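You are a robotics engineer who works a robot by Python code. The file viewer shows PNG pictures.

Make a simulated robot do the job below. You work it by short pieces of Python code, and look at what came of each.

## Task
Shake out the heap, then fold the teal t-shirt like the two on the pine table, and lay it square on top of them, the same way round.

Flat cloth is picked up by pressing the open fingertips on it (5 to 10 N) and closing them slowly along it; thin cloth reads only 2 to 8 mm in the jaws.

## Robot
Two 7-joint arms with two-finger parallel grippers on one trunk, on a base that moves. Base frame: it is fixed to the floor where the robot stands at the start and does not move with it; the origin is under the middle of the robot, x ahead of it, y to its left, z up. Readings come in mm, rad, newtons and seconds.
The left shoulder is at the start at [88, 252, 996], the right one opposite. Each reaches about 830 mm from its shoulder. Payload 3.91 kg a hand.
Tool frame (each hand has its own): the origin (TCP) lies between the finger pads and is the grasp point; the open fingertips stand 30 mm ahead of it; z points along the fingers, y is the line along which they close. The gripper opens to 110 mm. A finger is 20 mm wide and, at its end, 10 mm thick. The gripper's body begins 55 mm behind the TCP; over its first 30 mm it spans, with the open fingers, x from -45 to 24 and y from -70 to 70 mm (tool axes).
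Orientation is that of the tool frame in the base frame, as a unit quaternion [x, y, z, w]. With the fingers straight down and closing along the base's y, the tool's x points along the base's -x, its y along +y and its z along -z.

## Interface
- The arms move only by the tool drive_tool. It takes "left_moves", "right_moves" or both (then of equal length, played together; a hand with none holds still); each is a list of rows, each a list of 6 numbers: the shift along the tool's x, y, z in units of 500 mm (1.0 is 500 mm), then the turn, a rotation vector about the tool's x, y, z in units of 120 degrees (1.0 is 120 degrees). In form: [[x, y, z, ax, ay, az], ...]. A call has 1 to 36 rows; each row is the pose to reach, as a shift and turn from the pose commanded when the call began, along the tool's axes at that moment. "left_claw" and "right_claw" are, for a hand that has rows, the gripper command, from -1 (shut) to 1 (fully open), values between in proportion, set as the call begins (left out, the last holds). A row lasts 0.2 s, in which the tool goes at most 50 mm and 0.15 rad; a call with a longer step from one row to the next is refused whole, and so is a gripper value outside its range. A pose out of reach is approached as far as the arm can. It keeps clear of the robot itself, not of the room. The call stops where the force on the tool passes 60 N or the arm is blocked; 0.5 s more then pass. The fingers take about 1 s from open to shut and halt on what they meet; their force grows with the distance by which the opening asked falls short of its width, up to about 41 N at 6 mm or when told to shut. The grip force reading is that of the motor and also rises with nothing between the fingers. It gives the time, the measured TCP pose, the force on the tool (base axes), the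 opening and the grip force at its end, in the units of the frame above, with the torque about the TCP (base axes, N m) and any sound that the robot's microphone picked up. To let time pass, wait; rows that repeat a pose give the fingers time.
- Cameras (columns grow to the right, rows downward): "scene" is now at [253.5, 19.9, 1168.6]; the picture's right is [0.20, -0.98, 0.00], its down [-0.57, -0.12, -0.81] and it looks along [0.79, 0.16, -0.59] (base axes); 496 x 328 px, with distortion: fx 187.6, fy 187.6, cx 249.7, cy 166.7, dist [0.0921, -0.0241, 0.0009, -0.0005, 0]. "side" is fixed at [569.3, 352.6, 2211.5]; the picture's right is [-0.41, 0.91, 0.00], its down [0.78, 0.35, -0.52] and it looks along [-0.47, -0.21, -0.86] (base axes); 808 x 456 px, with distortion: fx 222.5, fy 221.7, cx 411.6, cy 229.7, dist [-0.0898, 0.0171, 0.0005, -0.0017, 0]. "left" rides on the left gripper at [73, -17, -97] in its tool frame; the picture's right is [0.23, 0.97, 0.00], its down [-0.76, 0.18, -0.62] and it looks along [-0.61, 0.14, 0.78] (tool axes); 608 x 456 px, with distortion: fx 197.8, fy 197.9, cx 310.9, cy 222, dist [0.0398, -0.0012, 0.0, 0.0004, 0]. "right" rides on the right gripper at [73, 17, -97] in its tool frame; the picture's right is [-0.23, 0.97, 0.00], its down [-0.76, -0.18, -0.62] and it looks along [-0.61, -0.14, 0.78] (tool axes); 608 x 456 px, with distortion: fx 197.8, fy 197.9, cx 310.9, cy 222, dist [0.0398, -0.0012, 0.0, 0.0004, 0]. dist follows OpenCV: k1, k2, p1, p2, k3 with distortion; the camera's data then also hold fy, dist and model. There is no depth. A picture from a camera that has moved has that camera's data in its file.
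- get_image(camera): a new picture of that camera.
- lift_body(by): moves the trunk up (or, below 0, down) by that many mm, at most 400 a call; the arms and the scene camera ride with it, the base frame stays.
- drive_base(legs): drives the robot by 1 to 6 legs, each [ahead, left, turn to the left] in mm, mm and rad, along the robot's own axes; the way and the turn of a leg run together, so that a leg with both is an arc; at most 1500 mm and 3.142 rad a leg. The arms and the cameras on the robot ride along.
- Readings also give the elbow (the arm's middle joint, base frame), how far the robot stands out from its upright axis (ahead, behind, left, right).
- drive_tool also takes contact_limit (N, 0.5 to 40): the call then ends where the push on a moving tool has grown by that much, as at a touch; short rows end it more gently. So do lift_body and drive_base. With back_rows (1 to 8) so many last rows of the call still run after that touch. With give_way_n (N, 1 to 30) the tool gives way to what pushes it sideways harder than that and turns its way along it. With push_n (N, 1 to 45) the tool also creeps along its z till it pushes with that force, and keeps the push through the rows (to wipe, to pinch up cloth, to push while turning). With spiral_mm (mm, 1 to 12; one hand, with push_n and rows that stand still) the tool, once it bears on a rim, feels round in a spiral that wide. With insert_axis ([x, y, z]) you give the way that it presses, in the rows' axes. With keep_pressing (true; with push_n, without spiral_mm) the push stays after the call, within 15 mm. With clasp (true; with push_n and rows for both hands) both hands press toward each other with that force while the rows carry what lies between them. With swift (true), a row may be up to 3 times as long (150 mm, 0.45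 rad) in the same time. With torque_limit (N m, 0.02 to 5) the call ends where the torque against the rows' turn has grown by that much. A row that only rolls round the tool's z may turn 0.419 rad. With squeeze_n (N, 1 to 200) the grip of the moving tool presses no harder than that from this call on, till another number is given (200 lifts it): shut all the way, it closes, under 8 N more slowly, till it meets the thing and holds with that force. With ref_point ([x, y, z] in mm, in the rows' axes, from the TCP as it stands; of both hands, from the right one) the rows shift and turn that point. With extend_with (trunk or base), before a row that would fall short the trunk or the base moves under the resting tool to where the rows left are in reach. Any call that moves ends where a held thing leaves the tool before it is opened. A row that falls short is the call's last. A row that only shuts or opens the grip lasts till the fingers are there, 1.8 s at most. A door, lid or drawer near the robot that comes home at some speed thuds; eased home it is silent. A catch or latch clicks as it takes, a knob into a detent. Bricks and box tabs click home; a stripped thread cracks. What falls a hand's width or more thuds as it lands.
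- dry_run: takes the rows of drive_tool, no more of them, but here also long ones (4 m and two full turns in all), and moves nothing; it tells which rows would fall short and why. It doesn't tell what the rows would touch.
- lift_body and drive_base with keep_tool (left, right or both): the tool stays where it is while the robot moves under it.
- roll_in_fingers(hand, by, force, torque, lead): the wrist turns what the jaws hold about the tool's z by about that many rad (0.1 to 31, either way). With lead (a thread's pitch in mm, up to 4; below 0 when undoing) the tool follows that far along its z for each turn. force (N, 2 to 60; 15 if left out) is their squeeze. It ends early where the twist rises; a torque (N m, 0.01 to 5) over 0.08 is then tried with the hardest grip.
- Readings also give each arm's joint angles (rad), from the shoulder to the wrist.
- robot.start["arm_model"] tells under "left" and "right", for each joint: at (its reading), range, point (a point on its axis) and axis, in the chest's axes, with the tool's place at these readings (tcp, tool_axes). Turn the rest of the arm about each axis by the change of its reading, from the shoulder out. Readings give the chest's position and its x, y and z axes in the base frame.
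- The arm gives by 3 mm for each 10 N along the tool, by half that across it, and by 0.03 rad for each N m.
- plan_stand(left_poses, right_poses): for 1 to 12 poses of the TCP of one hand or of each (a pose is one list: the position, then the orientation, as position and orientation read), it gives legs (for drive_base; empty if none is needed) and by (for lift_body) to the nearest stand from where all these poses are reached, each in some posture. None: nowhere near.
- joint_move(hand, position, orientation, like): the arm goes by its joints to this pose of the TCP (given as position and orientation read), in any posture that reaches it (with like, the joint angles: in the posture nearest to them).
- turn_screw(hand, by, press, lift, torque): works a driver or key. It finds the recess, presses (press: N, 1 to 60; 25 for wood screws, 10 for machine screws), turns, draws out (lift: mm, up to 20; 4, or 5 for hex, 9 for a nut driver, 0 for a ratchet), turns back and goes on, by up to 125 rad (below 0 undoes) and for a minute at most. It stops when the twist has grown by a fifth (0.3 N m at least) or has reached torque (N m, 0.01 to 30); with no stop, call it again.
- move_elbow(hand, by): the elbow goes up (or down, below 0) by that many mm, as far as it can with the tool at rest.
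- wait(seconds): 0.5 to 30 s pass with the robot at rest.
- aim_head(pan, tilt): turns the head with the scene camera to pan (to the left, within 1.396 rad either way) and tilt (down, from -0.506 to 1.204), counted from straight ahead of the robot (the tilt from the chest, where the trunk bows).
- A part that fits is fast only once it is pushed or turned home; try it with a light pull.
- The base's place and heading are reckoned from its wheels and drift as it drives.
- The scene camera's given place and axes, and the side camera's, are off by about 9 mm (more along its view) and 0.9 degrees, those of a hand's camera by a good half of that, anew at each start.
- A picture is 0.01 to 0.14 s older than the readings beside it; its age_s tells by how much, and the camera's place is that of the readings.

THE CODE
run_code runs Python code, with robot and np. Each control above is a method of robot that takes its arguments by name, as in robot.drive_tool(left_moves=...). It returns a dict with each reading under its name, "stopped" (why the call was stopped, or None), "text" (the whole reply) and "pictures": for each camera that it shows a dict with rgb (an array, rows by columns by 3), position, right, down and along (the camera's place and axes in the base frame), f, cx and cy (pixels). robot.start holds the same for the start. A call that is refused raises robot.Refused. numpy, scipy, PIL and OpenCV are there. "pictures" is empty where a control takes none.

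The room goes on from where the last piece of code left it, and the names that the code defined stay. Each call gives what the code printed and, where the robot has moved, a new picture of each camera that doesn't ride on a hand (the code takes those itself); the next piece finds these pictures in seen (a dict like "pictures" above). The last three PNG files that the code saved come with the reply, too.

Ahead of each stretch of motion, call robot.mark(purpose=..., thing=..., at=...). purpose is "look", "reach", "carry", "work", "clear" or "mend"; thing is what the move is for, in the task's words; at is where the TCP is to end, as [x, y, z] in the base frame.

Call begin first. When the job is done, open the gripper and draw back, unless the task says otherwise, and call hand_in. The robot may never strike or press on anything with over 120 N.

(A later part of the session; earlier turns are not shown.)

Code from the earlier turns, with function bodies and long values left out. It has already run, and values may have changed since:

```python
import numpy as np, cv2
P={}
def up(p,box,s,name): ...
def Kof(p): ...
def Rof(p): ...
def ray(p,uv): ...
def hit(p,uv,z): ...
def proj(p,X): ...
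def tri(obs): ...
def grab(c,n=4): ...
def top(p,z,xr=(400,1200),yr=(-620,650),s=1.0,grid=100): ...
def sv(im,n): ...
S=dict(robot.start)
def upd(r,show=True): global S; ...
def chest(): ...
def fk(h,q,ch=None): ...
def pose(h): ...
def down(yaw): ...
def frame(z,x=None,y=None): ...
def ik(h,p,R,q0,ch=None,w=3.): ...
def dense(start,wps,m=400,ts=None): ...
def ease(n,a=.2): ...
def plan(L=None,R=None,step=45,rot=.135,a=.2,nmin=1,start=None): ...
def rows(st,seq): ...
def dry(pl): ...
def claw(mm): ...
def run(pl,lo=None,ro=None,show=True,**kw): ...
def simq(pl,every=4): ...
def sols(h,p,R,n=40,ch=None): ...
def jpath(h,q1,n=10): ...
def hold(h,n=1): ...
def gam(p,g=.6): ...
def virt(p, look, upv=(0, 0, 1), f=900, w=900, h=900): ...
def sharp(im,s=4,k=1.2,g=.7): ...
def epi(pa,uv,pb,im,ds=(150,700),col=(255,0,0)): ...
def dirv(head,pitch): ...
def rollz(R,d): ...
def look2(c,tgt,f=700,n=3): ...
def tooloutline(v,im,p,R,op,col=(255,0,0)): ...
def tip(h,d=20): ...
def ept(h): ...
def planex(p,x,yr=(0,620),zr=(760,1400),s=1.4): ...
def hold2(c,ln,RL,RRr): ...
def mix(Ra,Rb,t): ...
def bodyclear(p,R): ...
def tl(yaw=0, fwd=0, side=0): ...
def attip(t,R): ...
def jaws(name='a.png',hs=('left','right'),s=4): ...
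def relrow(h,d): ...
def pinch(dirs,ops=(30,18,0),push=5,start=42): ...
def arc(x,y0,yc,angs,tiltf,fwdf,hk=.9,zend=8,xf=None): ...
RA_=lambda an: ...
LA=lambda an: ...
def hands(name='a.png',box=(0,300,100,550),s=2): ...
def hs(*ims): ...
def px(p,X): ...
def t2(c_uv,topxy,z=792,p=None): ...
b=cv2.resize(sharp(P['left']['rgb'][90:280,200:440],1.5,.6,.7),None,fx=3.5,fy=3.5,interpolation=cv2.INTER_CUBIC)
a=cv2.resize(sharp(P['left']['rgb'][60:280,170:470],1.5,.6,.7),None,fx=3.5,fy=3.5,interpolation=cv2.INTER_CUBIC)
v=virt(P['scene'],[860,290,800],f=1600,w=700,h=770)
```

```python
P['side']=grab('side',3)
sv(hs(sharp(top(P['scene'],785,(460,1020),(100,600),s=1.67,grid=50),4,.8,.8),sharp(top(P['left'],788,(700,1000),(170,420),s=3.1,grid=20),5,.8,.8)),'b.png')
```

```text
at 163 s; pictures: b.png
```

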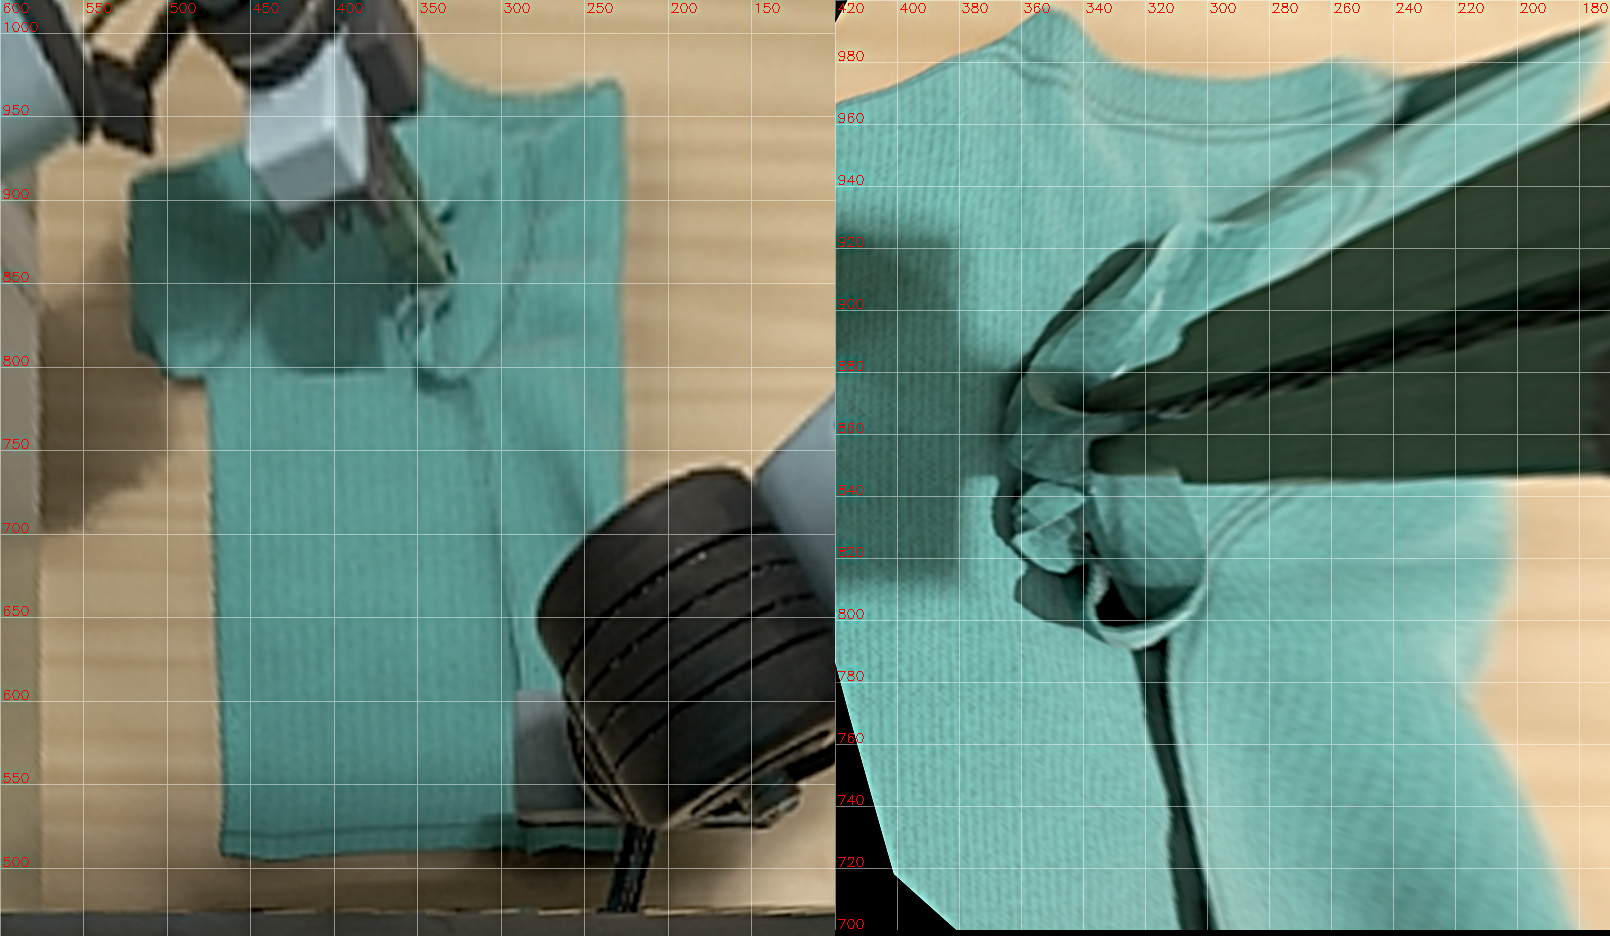

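```python
run(plan(L=[attip([853,324,803],tl(-90,0,-26)),attip([850,306,795],tl(-90,0,-32))],step=10,a=.3),show=False)
pL,RLc=pose('left')
pl=plan(L=[(pL+[0,4,6],RLc),(pL+[0,16,30],RLc),attip([850,350,860],tl(-90,0,-10))],step=22,a=.4); pl={h:[s[0]]+s for h,s in pl.items()}
run(pl,lo=24)
P['left']=grab('left',3); P['scene']=grab('scene',3)
a=cv2.resize(sharp(P['left']['rgb'][60:280,170:470],1.5,.6,.7),None,fx=3.5,fy=3.5,interpolation=cv2.INTER_CUBIC)
v=virt(P['scene'],[860,290,800],f=1600,w=700,h=770)
sv(hs(a,sharp(v['rgb'],6,.8)),'a.png')
sv(hs(sharp(top(P['scene'],785,(460,1020),(100,600),s=1.67,grid=50),4,.8,.8),sharp(top(P['left'],788,(700,1000),(170,420),s=3.1,grid=20),5,.8,.8)),'b.png')
```

```text
t 166.8 stopped None
  left [849.9, 354.9, 888.7] [ 0.703  0.705 -0.064  0.062] F [0.4, 0.5, 0.2] open 24.4 grip 0.0
  right [528.0, 237.0, 859.3] [0.    1.    0.001 0.   ] F [-0.5, 0.4, 0.1] open 0.0 grip 30.0
at 167 s; pictures: scene, side, a.png, b.png
```

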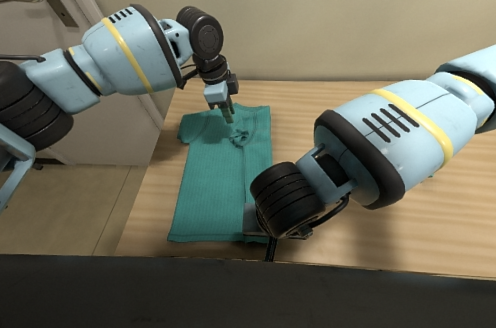

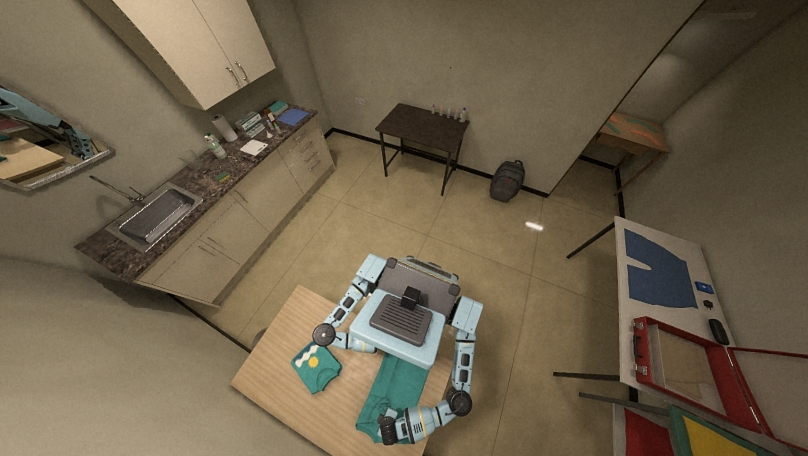

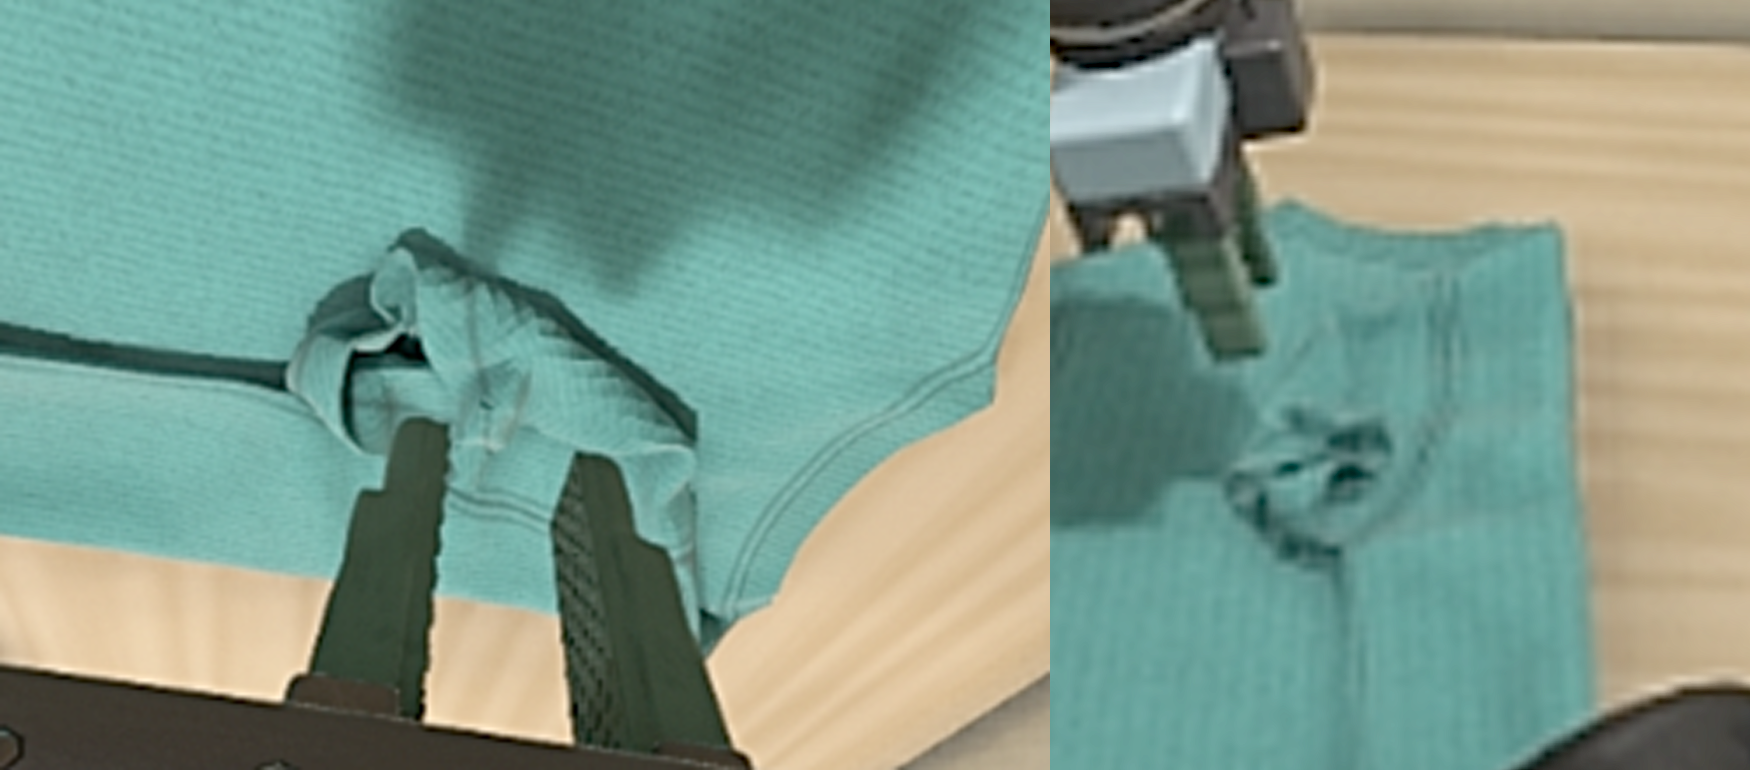

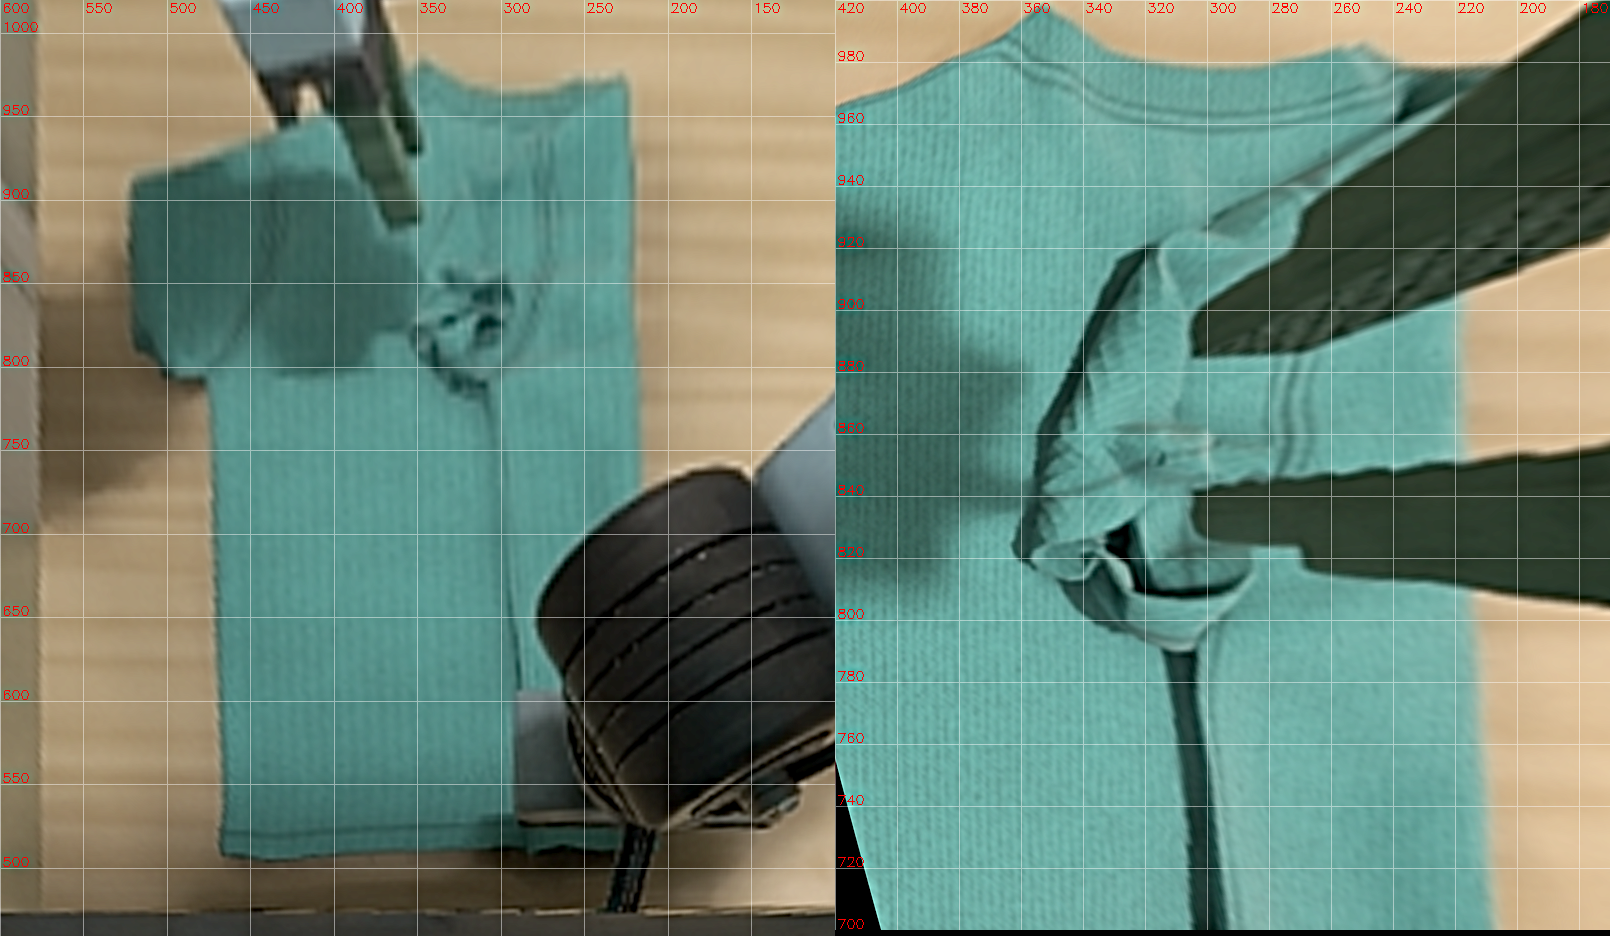

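```python
run(plan(L=[attip([885,280,840],tl(-90,0,-3)),attip([892,261,793],tl(-90,0,0))],step=22,a=.4),lo=0,show=False)
r=upd(robot.drive_tool(left_moves=[[0]*6]*5,push_n=1.5)); print(tip('left',30))
r=upd(robot.drive_tool(left_moves=[relrow('left',[0,-d,0]) for d in(5,11,17,23,27)],push_n=1.5)); print(tip('left',30))
run(plan(L=[attip([892,234,812],tl(-90,0,0)),attip([870,310,865],tl(-90,0,-5))],step=25,a=.4),show=False)
P['left']=grab('left',3); P['scene']=grab('scene',3)
sv(hs(sharp(top(P['scene'],785,(460,1020),(100,600),s=1.67,grid=50),4,.8,.8),sharp(top(P['left'],788,(700,1000),(170,420),s=3.1,grid=20),5,.8,.8)),'b.png')
```

```text
t 170.4 stopped None
  left [891.9, 262.0, 820.4] [0.707 0.707 0.001 0.001] F [0.4, 0.0, 0.1] open 0.0 grip 28.3
  right [528.0, 237.0, 859.3] [0.    1.    0.001 0.   ] F [-0.4, 0.3, 0.1] open 0.0 grip 29.7
[891.98486546 262.         790.40012004]
t 171.1 stopped None
  left [891.8, 256.8, 819.5] [0.707 0.707 0.001 0.001] F [0.2, 0.1, 0.4] open 0.0 grip 28.9
  right [527.9, 237.1, 859.3] [0.    1.    0.001 0.   ] F [-0.4, 0.4, 0.1] open 0.0 grip 29.1
[891.88486546 256.8        789.50012004]
at 172 s; pictures: scene, side, b.png
```

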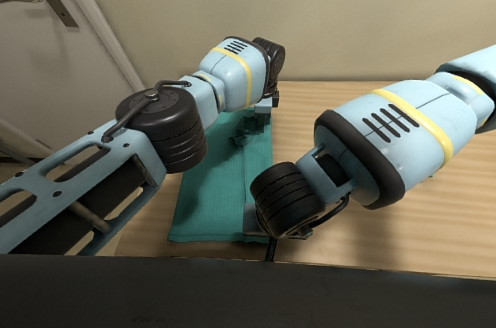

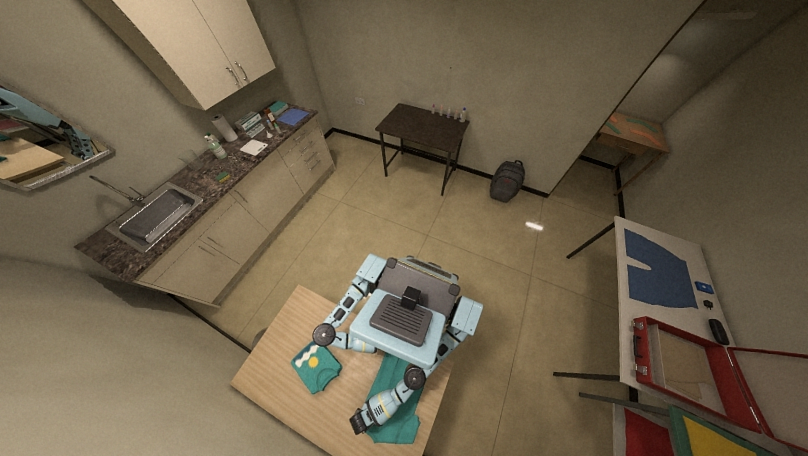

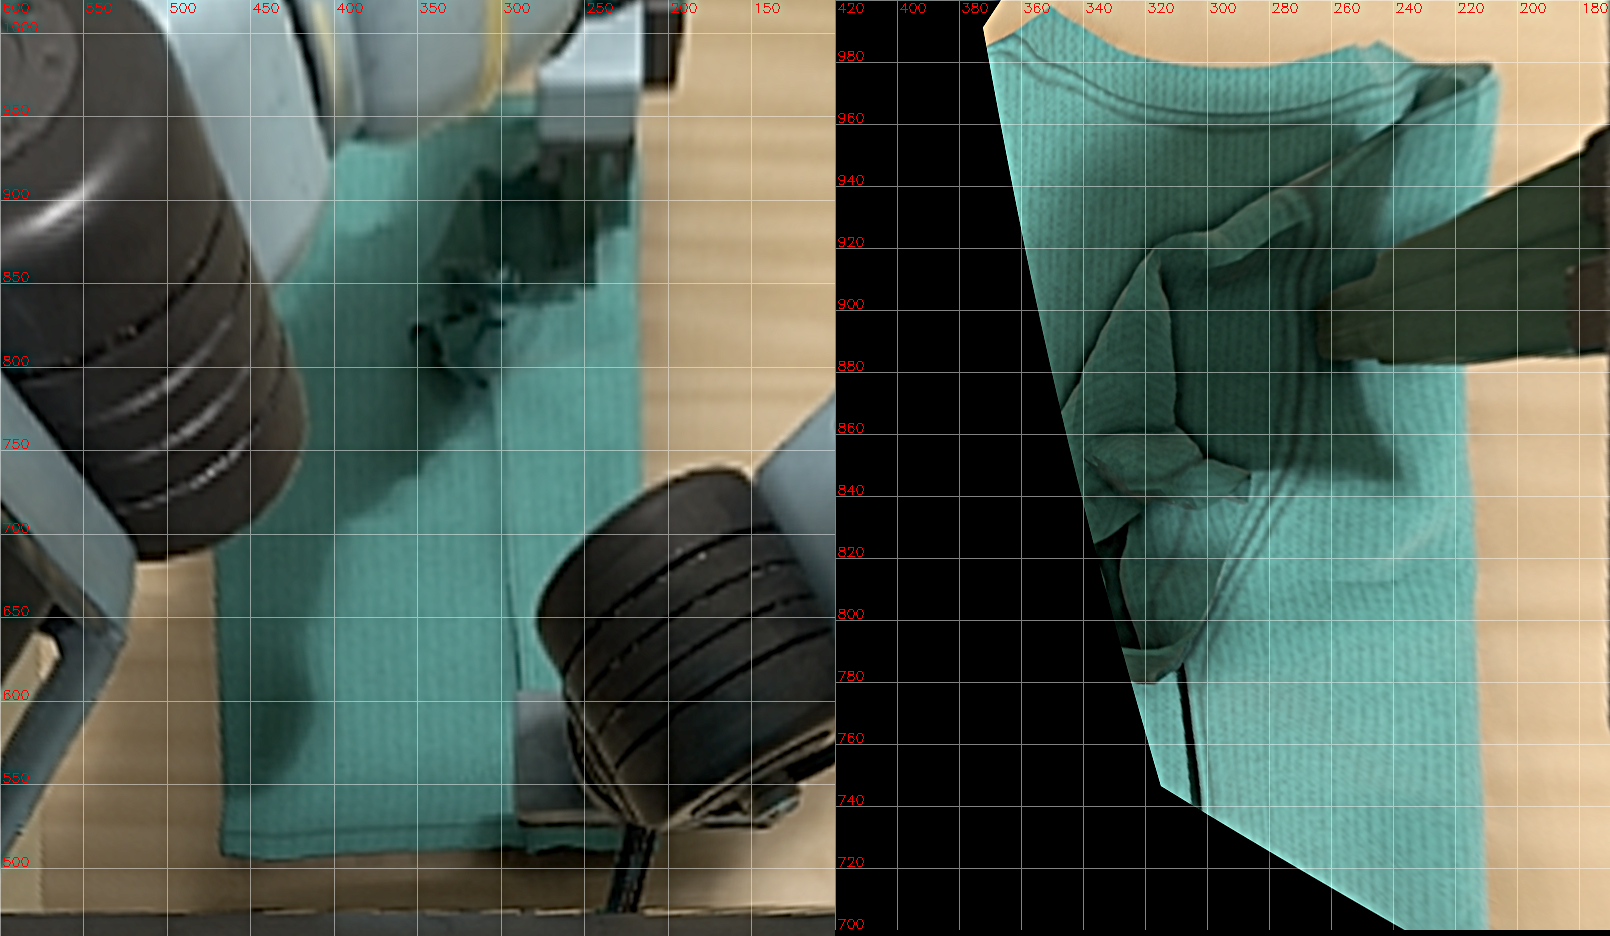

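```python
print(r['text']); print(S['stopped'],S['left_position'],S['left_joint angles'],S['left_wrist_force'])
dry(plan(L=[attip([892,257,830],tl(-90,0,0))]))
dry(plan(L=[attip([892,232,788],tl(-90,6,-12))]))
```

```text
time: 171.1
left_position: [891.8, 256.8, 819.5]
left_orientation: [0.707, 0.707, 0.001, 0.001]
left_wrist_force: [0.2, 0.1, 0.4]
left_ft_torque: [0.03, 0.03, -0.01]
left_opening: 0.0
left_grip_force: 28.9
left_joint angles: [1.861, -0.272, -1.513, 0.304, 1.403, -1.417, -0.988]
left_elbow: [621.8, 399.0, 1060.0]
left hand out of reach, approached as far as the arm can: row 2 (row 2: the arm would meet the robot's body; short by 6.0 mm and 0.0 rad)
right_position: [527.9, 237.1, 859.3]
right_orientation: [0.0, 1.0, 0.001, 0.0]
right_wrist_force: [-0.4, 0.4, 0.1]
right_ft_torque: [-0.06, -0.05, -0.01]
right_opening: 0.0
right_grip_force: 29.1
right_joint angles: [2.182, 0.213, -1.923, 2.3, -1.705, 1.248, -1.056]
right_elbow: [644.9, -30.0, 1150.0]
left joints allow a turn about the tool's z of: [1.92, 0.0]
trunk travel left (down, up): [-385.0, 129.0]
robot x, y, heading: [247.1, 268.0, -0.003]
stands out: [700.0, 300.0, 320.0, 370.0]
chest position: [297.8, 265.0, 1130.6]
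chest axes: [[0.8818, -0.0008, -0.4716], [0.0009, 1.0, 0.0], [0.4716, -0.0004, 0.8818]]
head pan, tilt: [0.049, 1.051]
None [891.8, 256.9, 819.3] [1.861, -0.271, -1.513, 0.305, 1.403, -1.417, -0.986] [0.2, 0.0, 0.6]
dry: 1 every row is in reach
dry: 2 every row is in reach
at 172 s; pictures: scene, side
```

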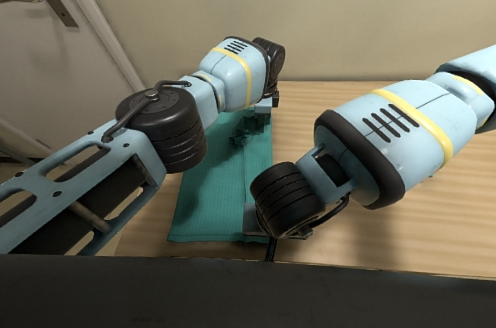

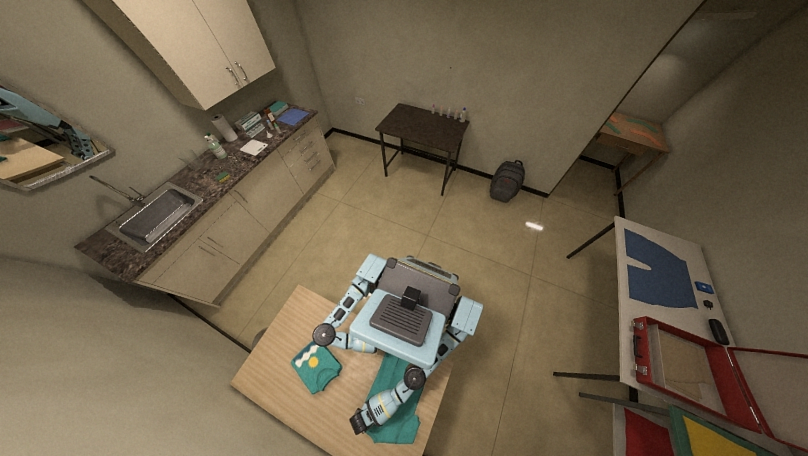

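```python
def upd(r,show=True):
    for k,v in r.items():
        if k not in('pictures','text'): S[k]=v
    for ln in r['text'].split('\n'):
        if 'out of reach' in ln or 'stopped' in ln or 'sound' in ln or 'left the' in ln: print('!!',ln)
    if show:
        print('t',r.get('time'),'stopped',r.get('stopped'))
        for h in('left','right'):
            print(' ',h,S[h+'_position'],'tip',tip(h,30).round(1),'F',S[h+'_wrist_force'],'open',S[h+'_opening'],'grip',S[h+'_grip_force'])
    return r
pl=plan(L=[attip([892,254,788.3],tl(-90,0,-5)),attip([892,230,790],tl(-90,0,-15))],step=7,a=.2); r=dry(pl)
if 'every row' in r['text']:
    run(pl)
    run(plan(L=[attip([892,232,812],tl(-90,0,-15)),attip([865,300,865],tl(-90,0,-8))],step=25,a=.4),show=False)
    P['left']=grab('left',3); P['scene']=grab('scene',3)
    sv(hs(sharp(top(P['scene'],785,(460,1020),(100,600),s=1.67,grid=50),4,.8,.8),sharp(top(P['left'],788,(700,1000),(170,420),s=3.1,grid=20),5,.8,.8)),'b.png')
```

```text
dry: 7 every row is in reach
t 173.5 stopped None
  left [892.1, 237.8, 819.1] tip [892.  230.  790.1] F [0.1, 0.6, 0.3] open 0.0 grip 28.7
  right [528.0, 236.9, 859.3] tip [528.  237.  829.3] F [-0.1, 0.3, 0.0] open 0.0 grip 29.3
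at 176 s; pictures: scene, side, b.png
```

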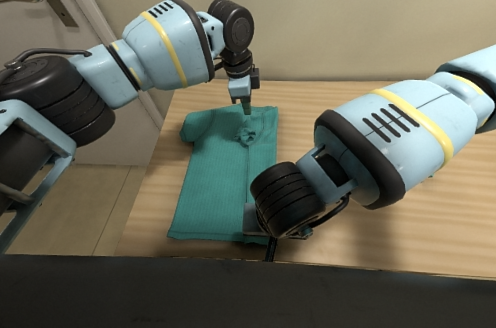

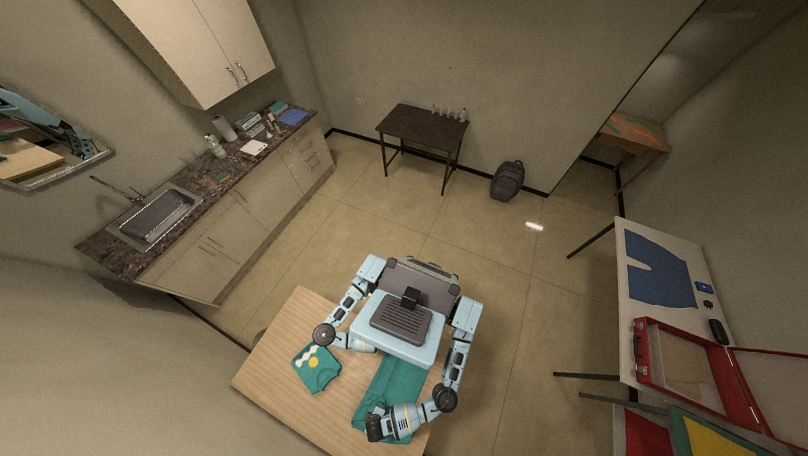

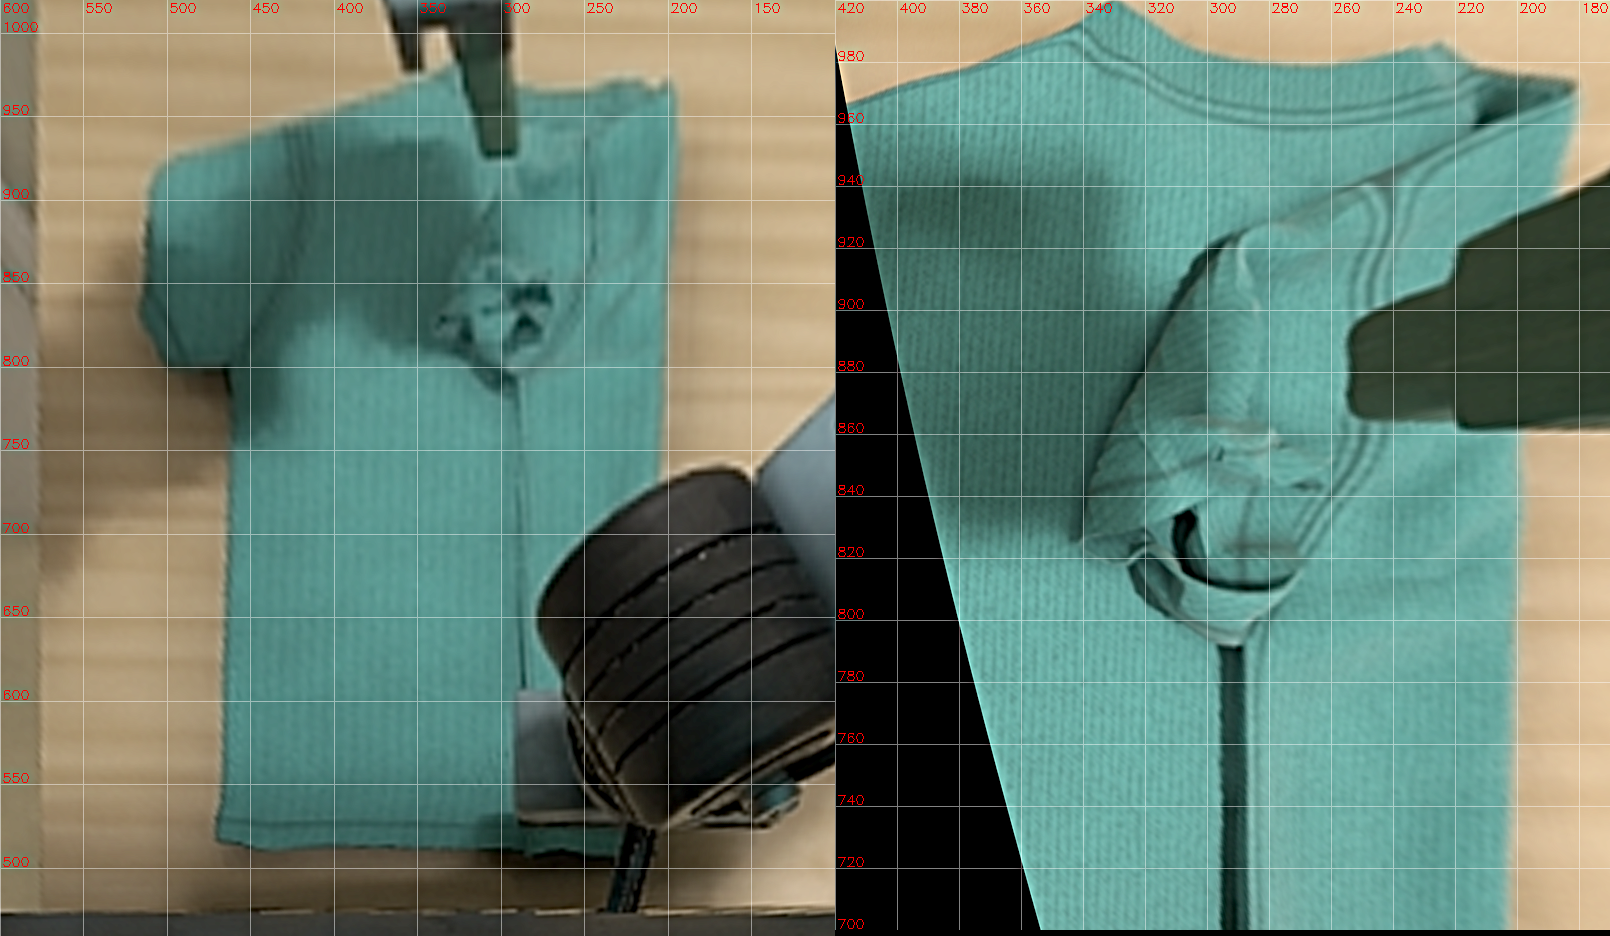

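```python
P['left']=grab('left',6); Lc1=P['left']
V1=virt(P['left'],[850,290,800],upv=(0,-1,0),f=1500,w=1400,h=1000); sv(sharp(V1['rgb'],9,1.2,.9),'a.png')
P['scene']=grab('scene',8); v=virt(P['scene'],[850,290,800],f=3000,w=800,h=700); sv(sharp(v['rgb'],12,1.0),'b.png'); Vs=v
```

```text
at 176 s; pictures: a.png, b.png
```

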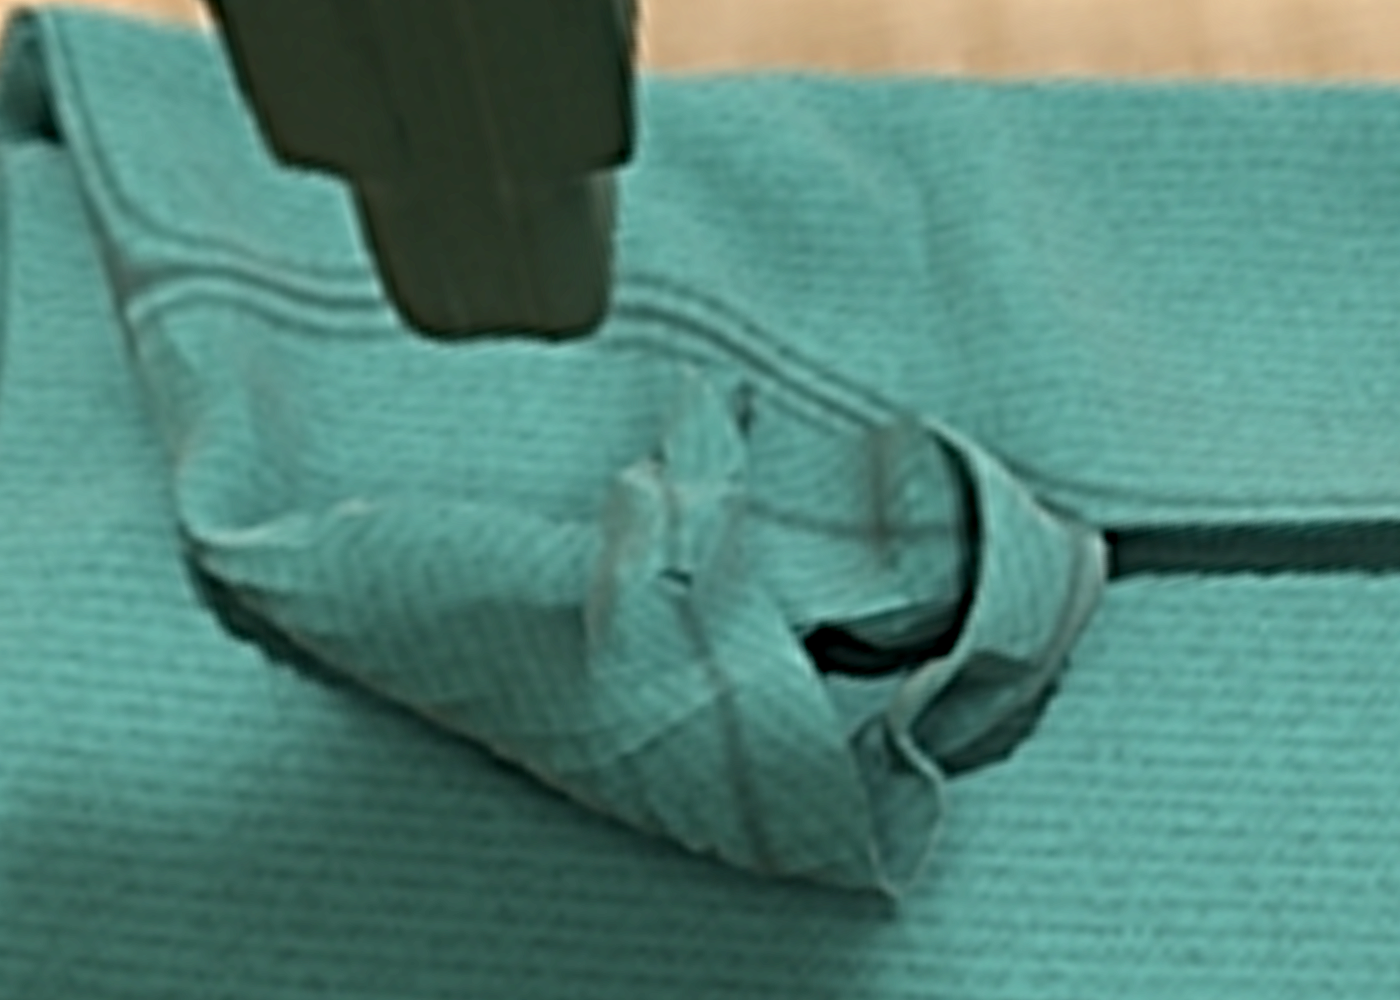

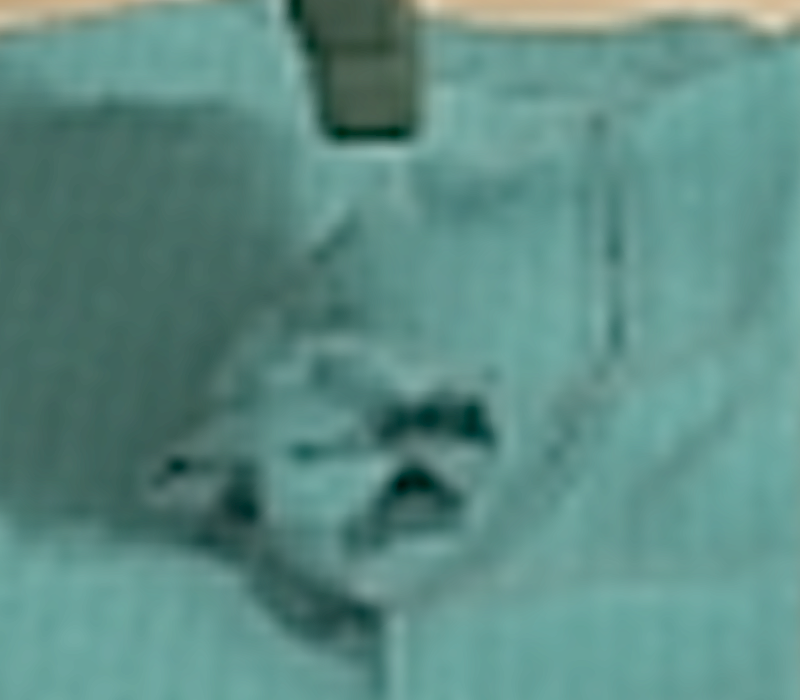

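```python
Lw=[attip([872,392,850],tl(-90,0,-15))]; Rw=[attip([700,225,870],tl(0,3,8)),attip([882,240,830],tl(0,6,15))]
full=plan(L=Lw+[attip([872,392,784],tl(-90,0,-15))]*2,R=Rw+[attip([882,205,786],tl(0,6,15))]); dry(full)
pl=plan(L=Lw,R=Rw); r=dry(pl)
if 'every row' in r['text']:
    run(pl); P['left']=grab('left',4); P['right']=grab('right',6)
    V2=virt(P['left'],[850,290,800],upv=(0,-1,0),f=1500,w=1400,h=800); sv(sharp(V2['rgb'],7,1.0,.9),'a.png')
    sv(sharp(top(P['right'],788,(740,1000),(170,420),s=3.5,grid=20),7,1,.8),'b.png')
```

```text
dry: 16 every row is in reach
dry: 11 every row is in reach
t 178.2 stopped None
  left [871.6, 398.6, 879.3] tip [871.4 391.1 850.3] F [0.0, 0.1, 0.5] open 0.0 grip 28.6
  right [878.4, 233.1, 859.5] tip [881.3 240.8 830.6] F [-0.5, 0.0, 0.8] open 0.0 grip 29.4
at 178 s; pictures: scene, side, a.png, b.png
```

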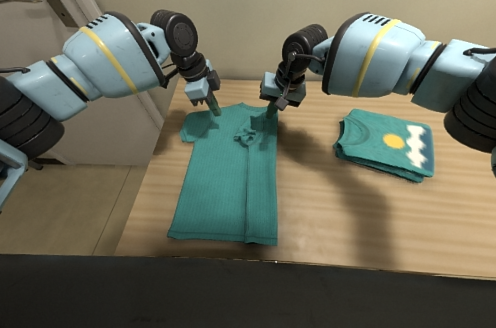

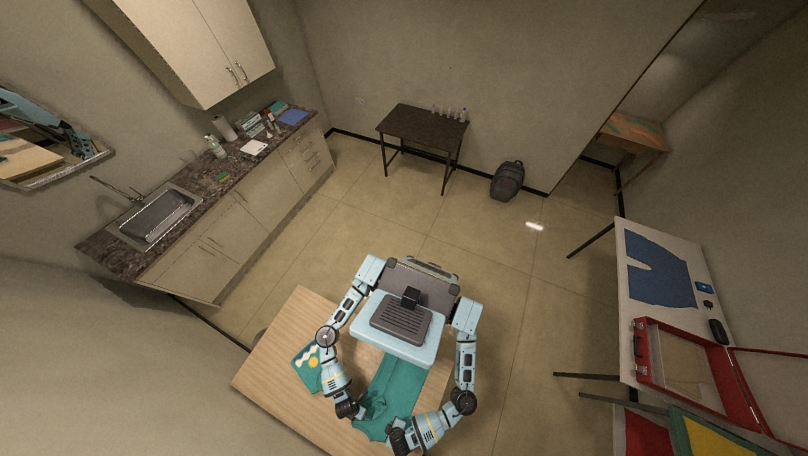

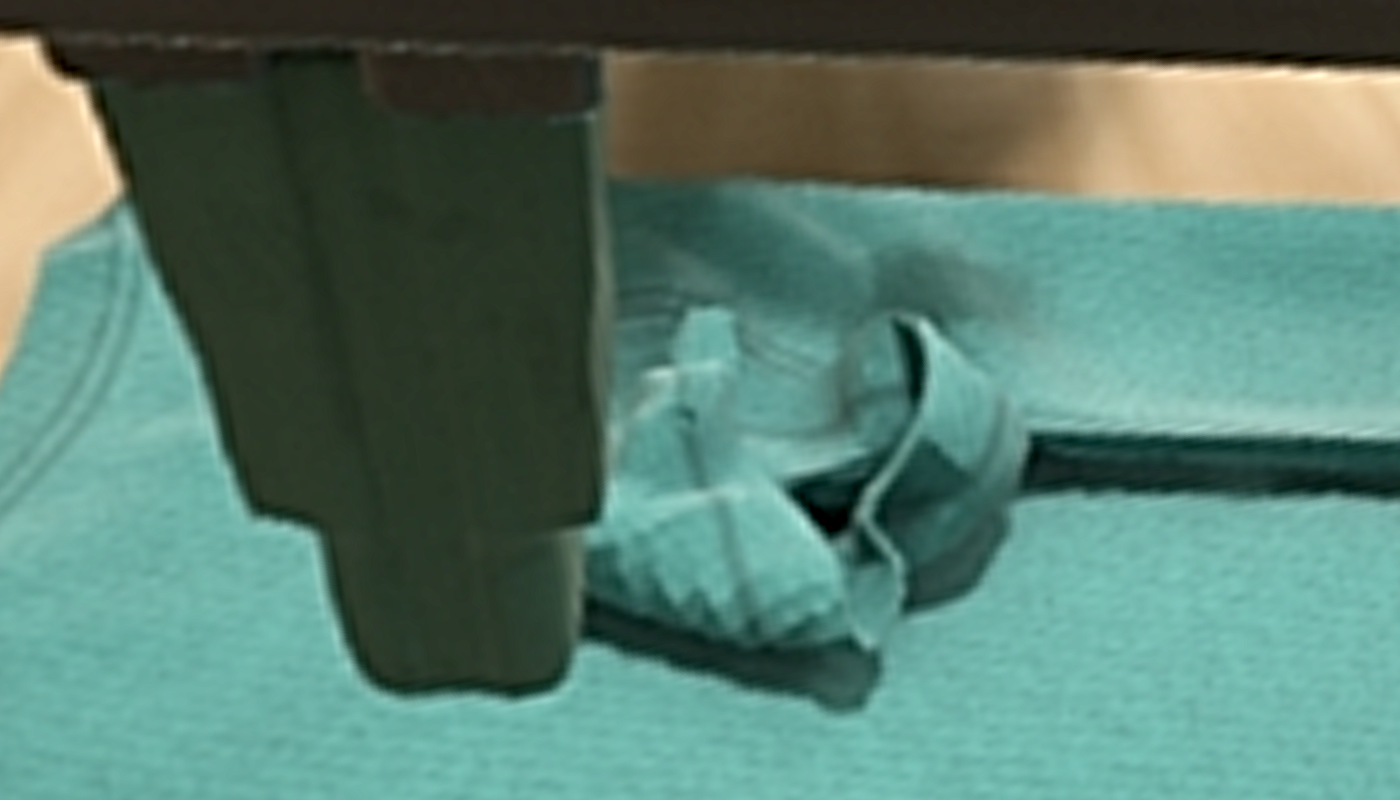

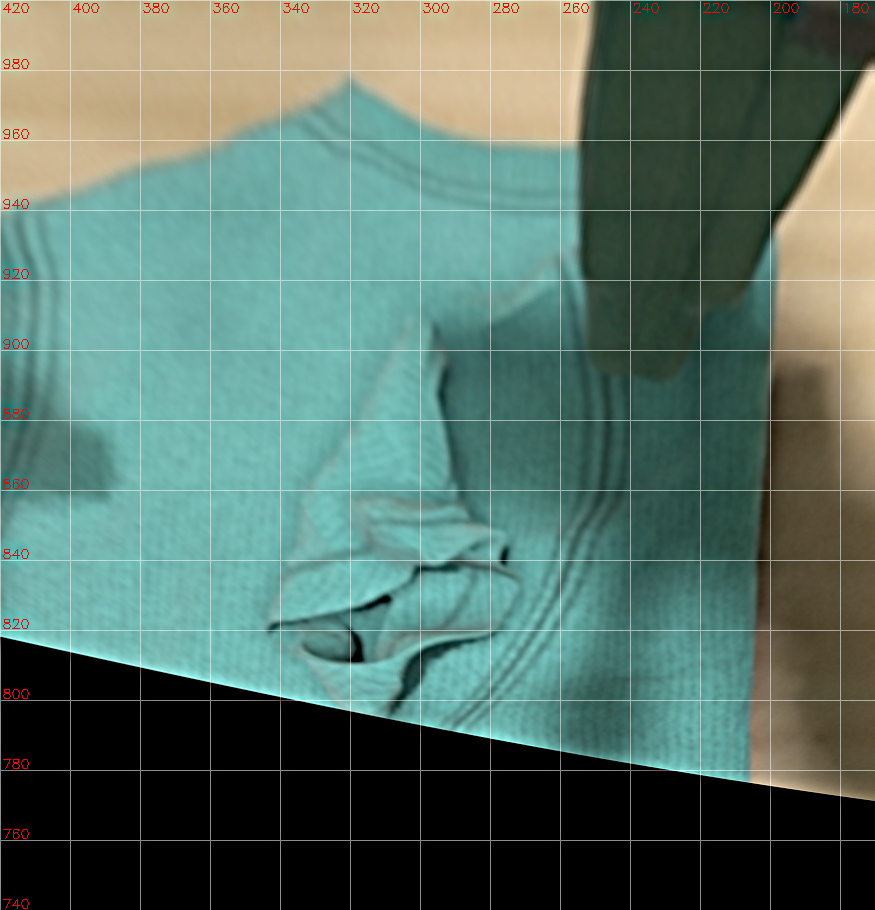

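```python
for n,a,b in(('top corner',(695,370),(705,310)),('lower corner',(935,425),(900,315)),('inner tip',(895,898),(868,648)),('armpit',(1105,560),(1028,455)),('ridge',(730,690),(725,490))):
    print(n,tri([(V1,a),(V2,b)]))
run(plan(L=[attip([872,392,792],tl(-90,0,-15))],R=[attip([880,238,797],tl(0,6,12))],step=20,a=.4),show=False)
r=upd(robot.drive_tool(left_moves=[[0]*6]*6,push_n=4,keep_pressing=True))
pl=plan(R=[attip([880,238,787.5],tl(0,6,12))],step=5); run(pl)
```

```text
top corner (array([850. , 273.7, 807.6]), [0.6, 0.6])
lower corner (array([818.8, 289.2, 818. ]), [1.1, 1.1])
inner tip (array([826. , 344. , 797.2]), [0.2, 0.2])
armpit (array([794.4, 297.4, 795.9]), [0.0, 0.0])
ridge (array([846.3, 320.3, 806. ]), [0.1, 0.1])
t 181.0 stopped None
  left [872.4, 398.5, 815.2] tip [872.5 390.7 786.2] F [-1.1, 0.6, 6.0] open 0.0 grip 28.6
  right [877.0, 232.1, 826.4] tip [880.3 238.4 797.3] F [-0.4, 0.3, 0.9] open 0.0 grip 30.1
t 182.0 stopped None
  left [872.4, 398.4, 815.3] tip [872.5 390.6 786.3] F [-0.5, 0.6, 3.6] open 0.0 grip 29.1
  right [876.9, 231.6, 815.8] tip [880.  237.7 786.6] F [-0.3, 0.2, 0.9] open 0.0 grip 29.3
at 182 s; pictures: scene, side
```

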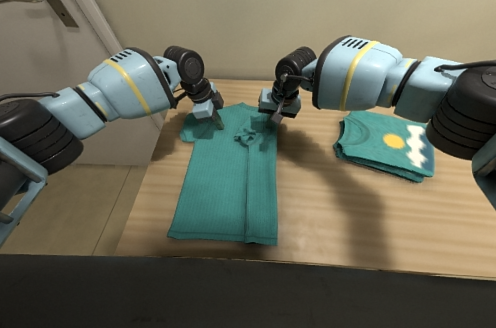

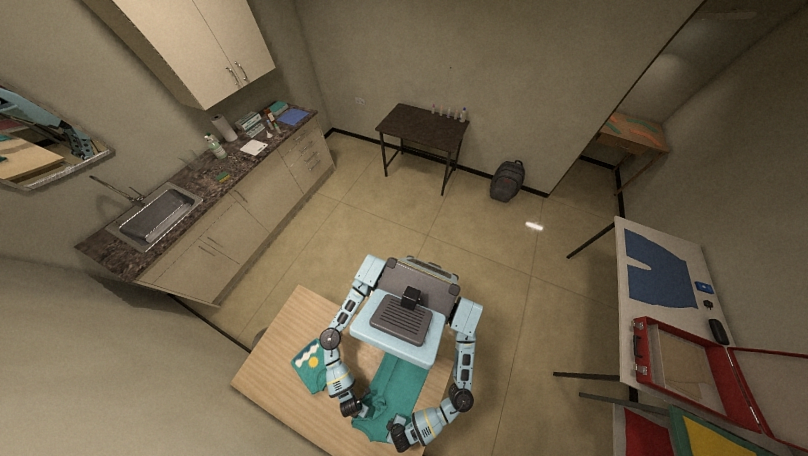

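```python
run(plan(R=[attip([880,232,786],tl(0,6,12)),attip([880,208,786],tl(0,6,12))],step=7,a=.2))
P['right']=grab('right',4); P['scene']=grab('scene',3)
sv(hs(sharp(top(P['scene'],785,(460,1020),(100,600),s=1.6,grid=50),4,.8,.8),sharp(top(P['right'],786,(740,1000),(150,400),s=3.4,grid=20),7,1,.8)),'b.png')
```

```text
t 183.6 stopped None
  left [872.3, 398.5, 815.3] tip [872.4 390.7 786.3] F [-0.6, 0.4, 3.8] open 0.0 grip 28.5
  right [876.9, 201.7, 816.3] tip [880.  208.  787.1] F [-0.4, 0.3, 0.5] open 0.0 grip 29.3
at 184 s; pictures: scene, side, b.png
```

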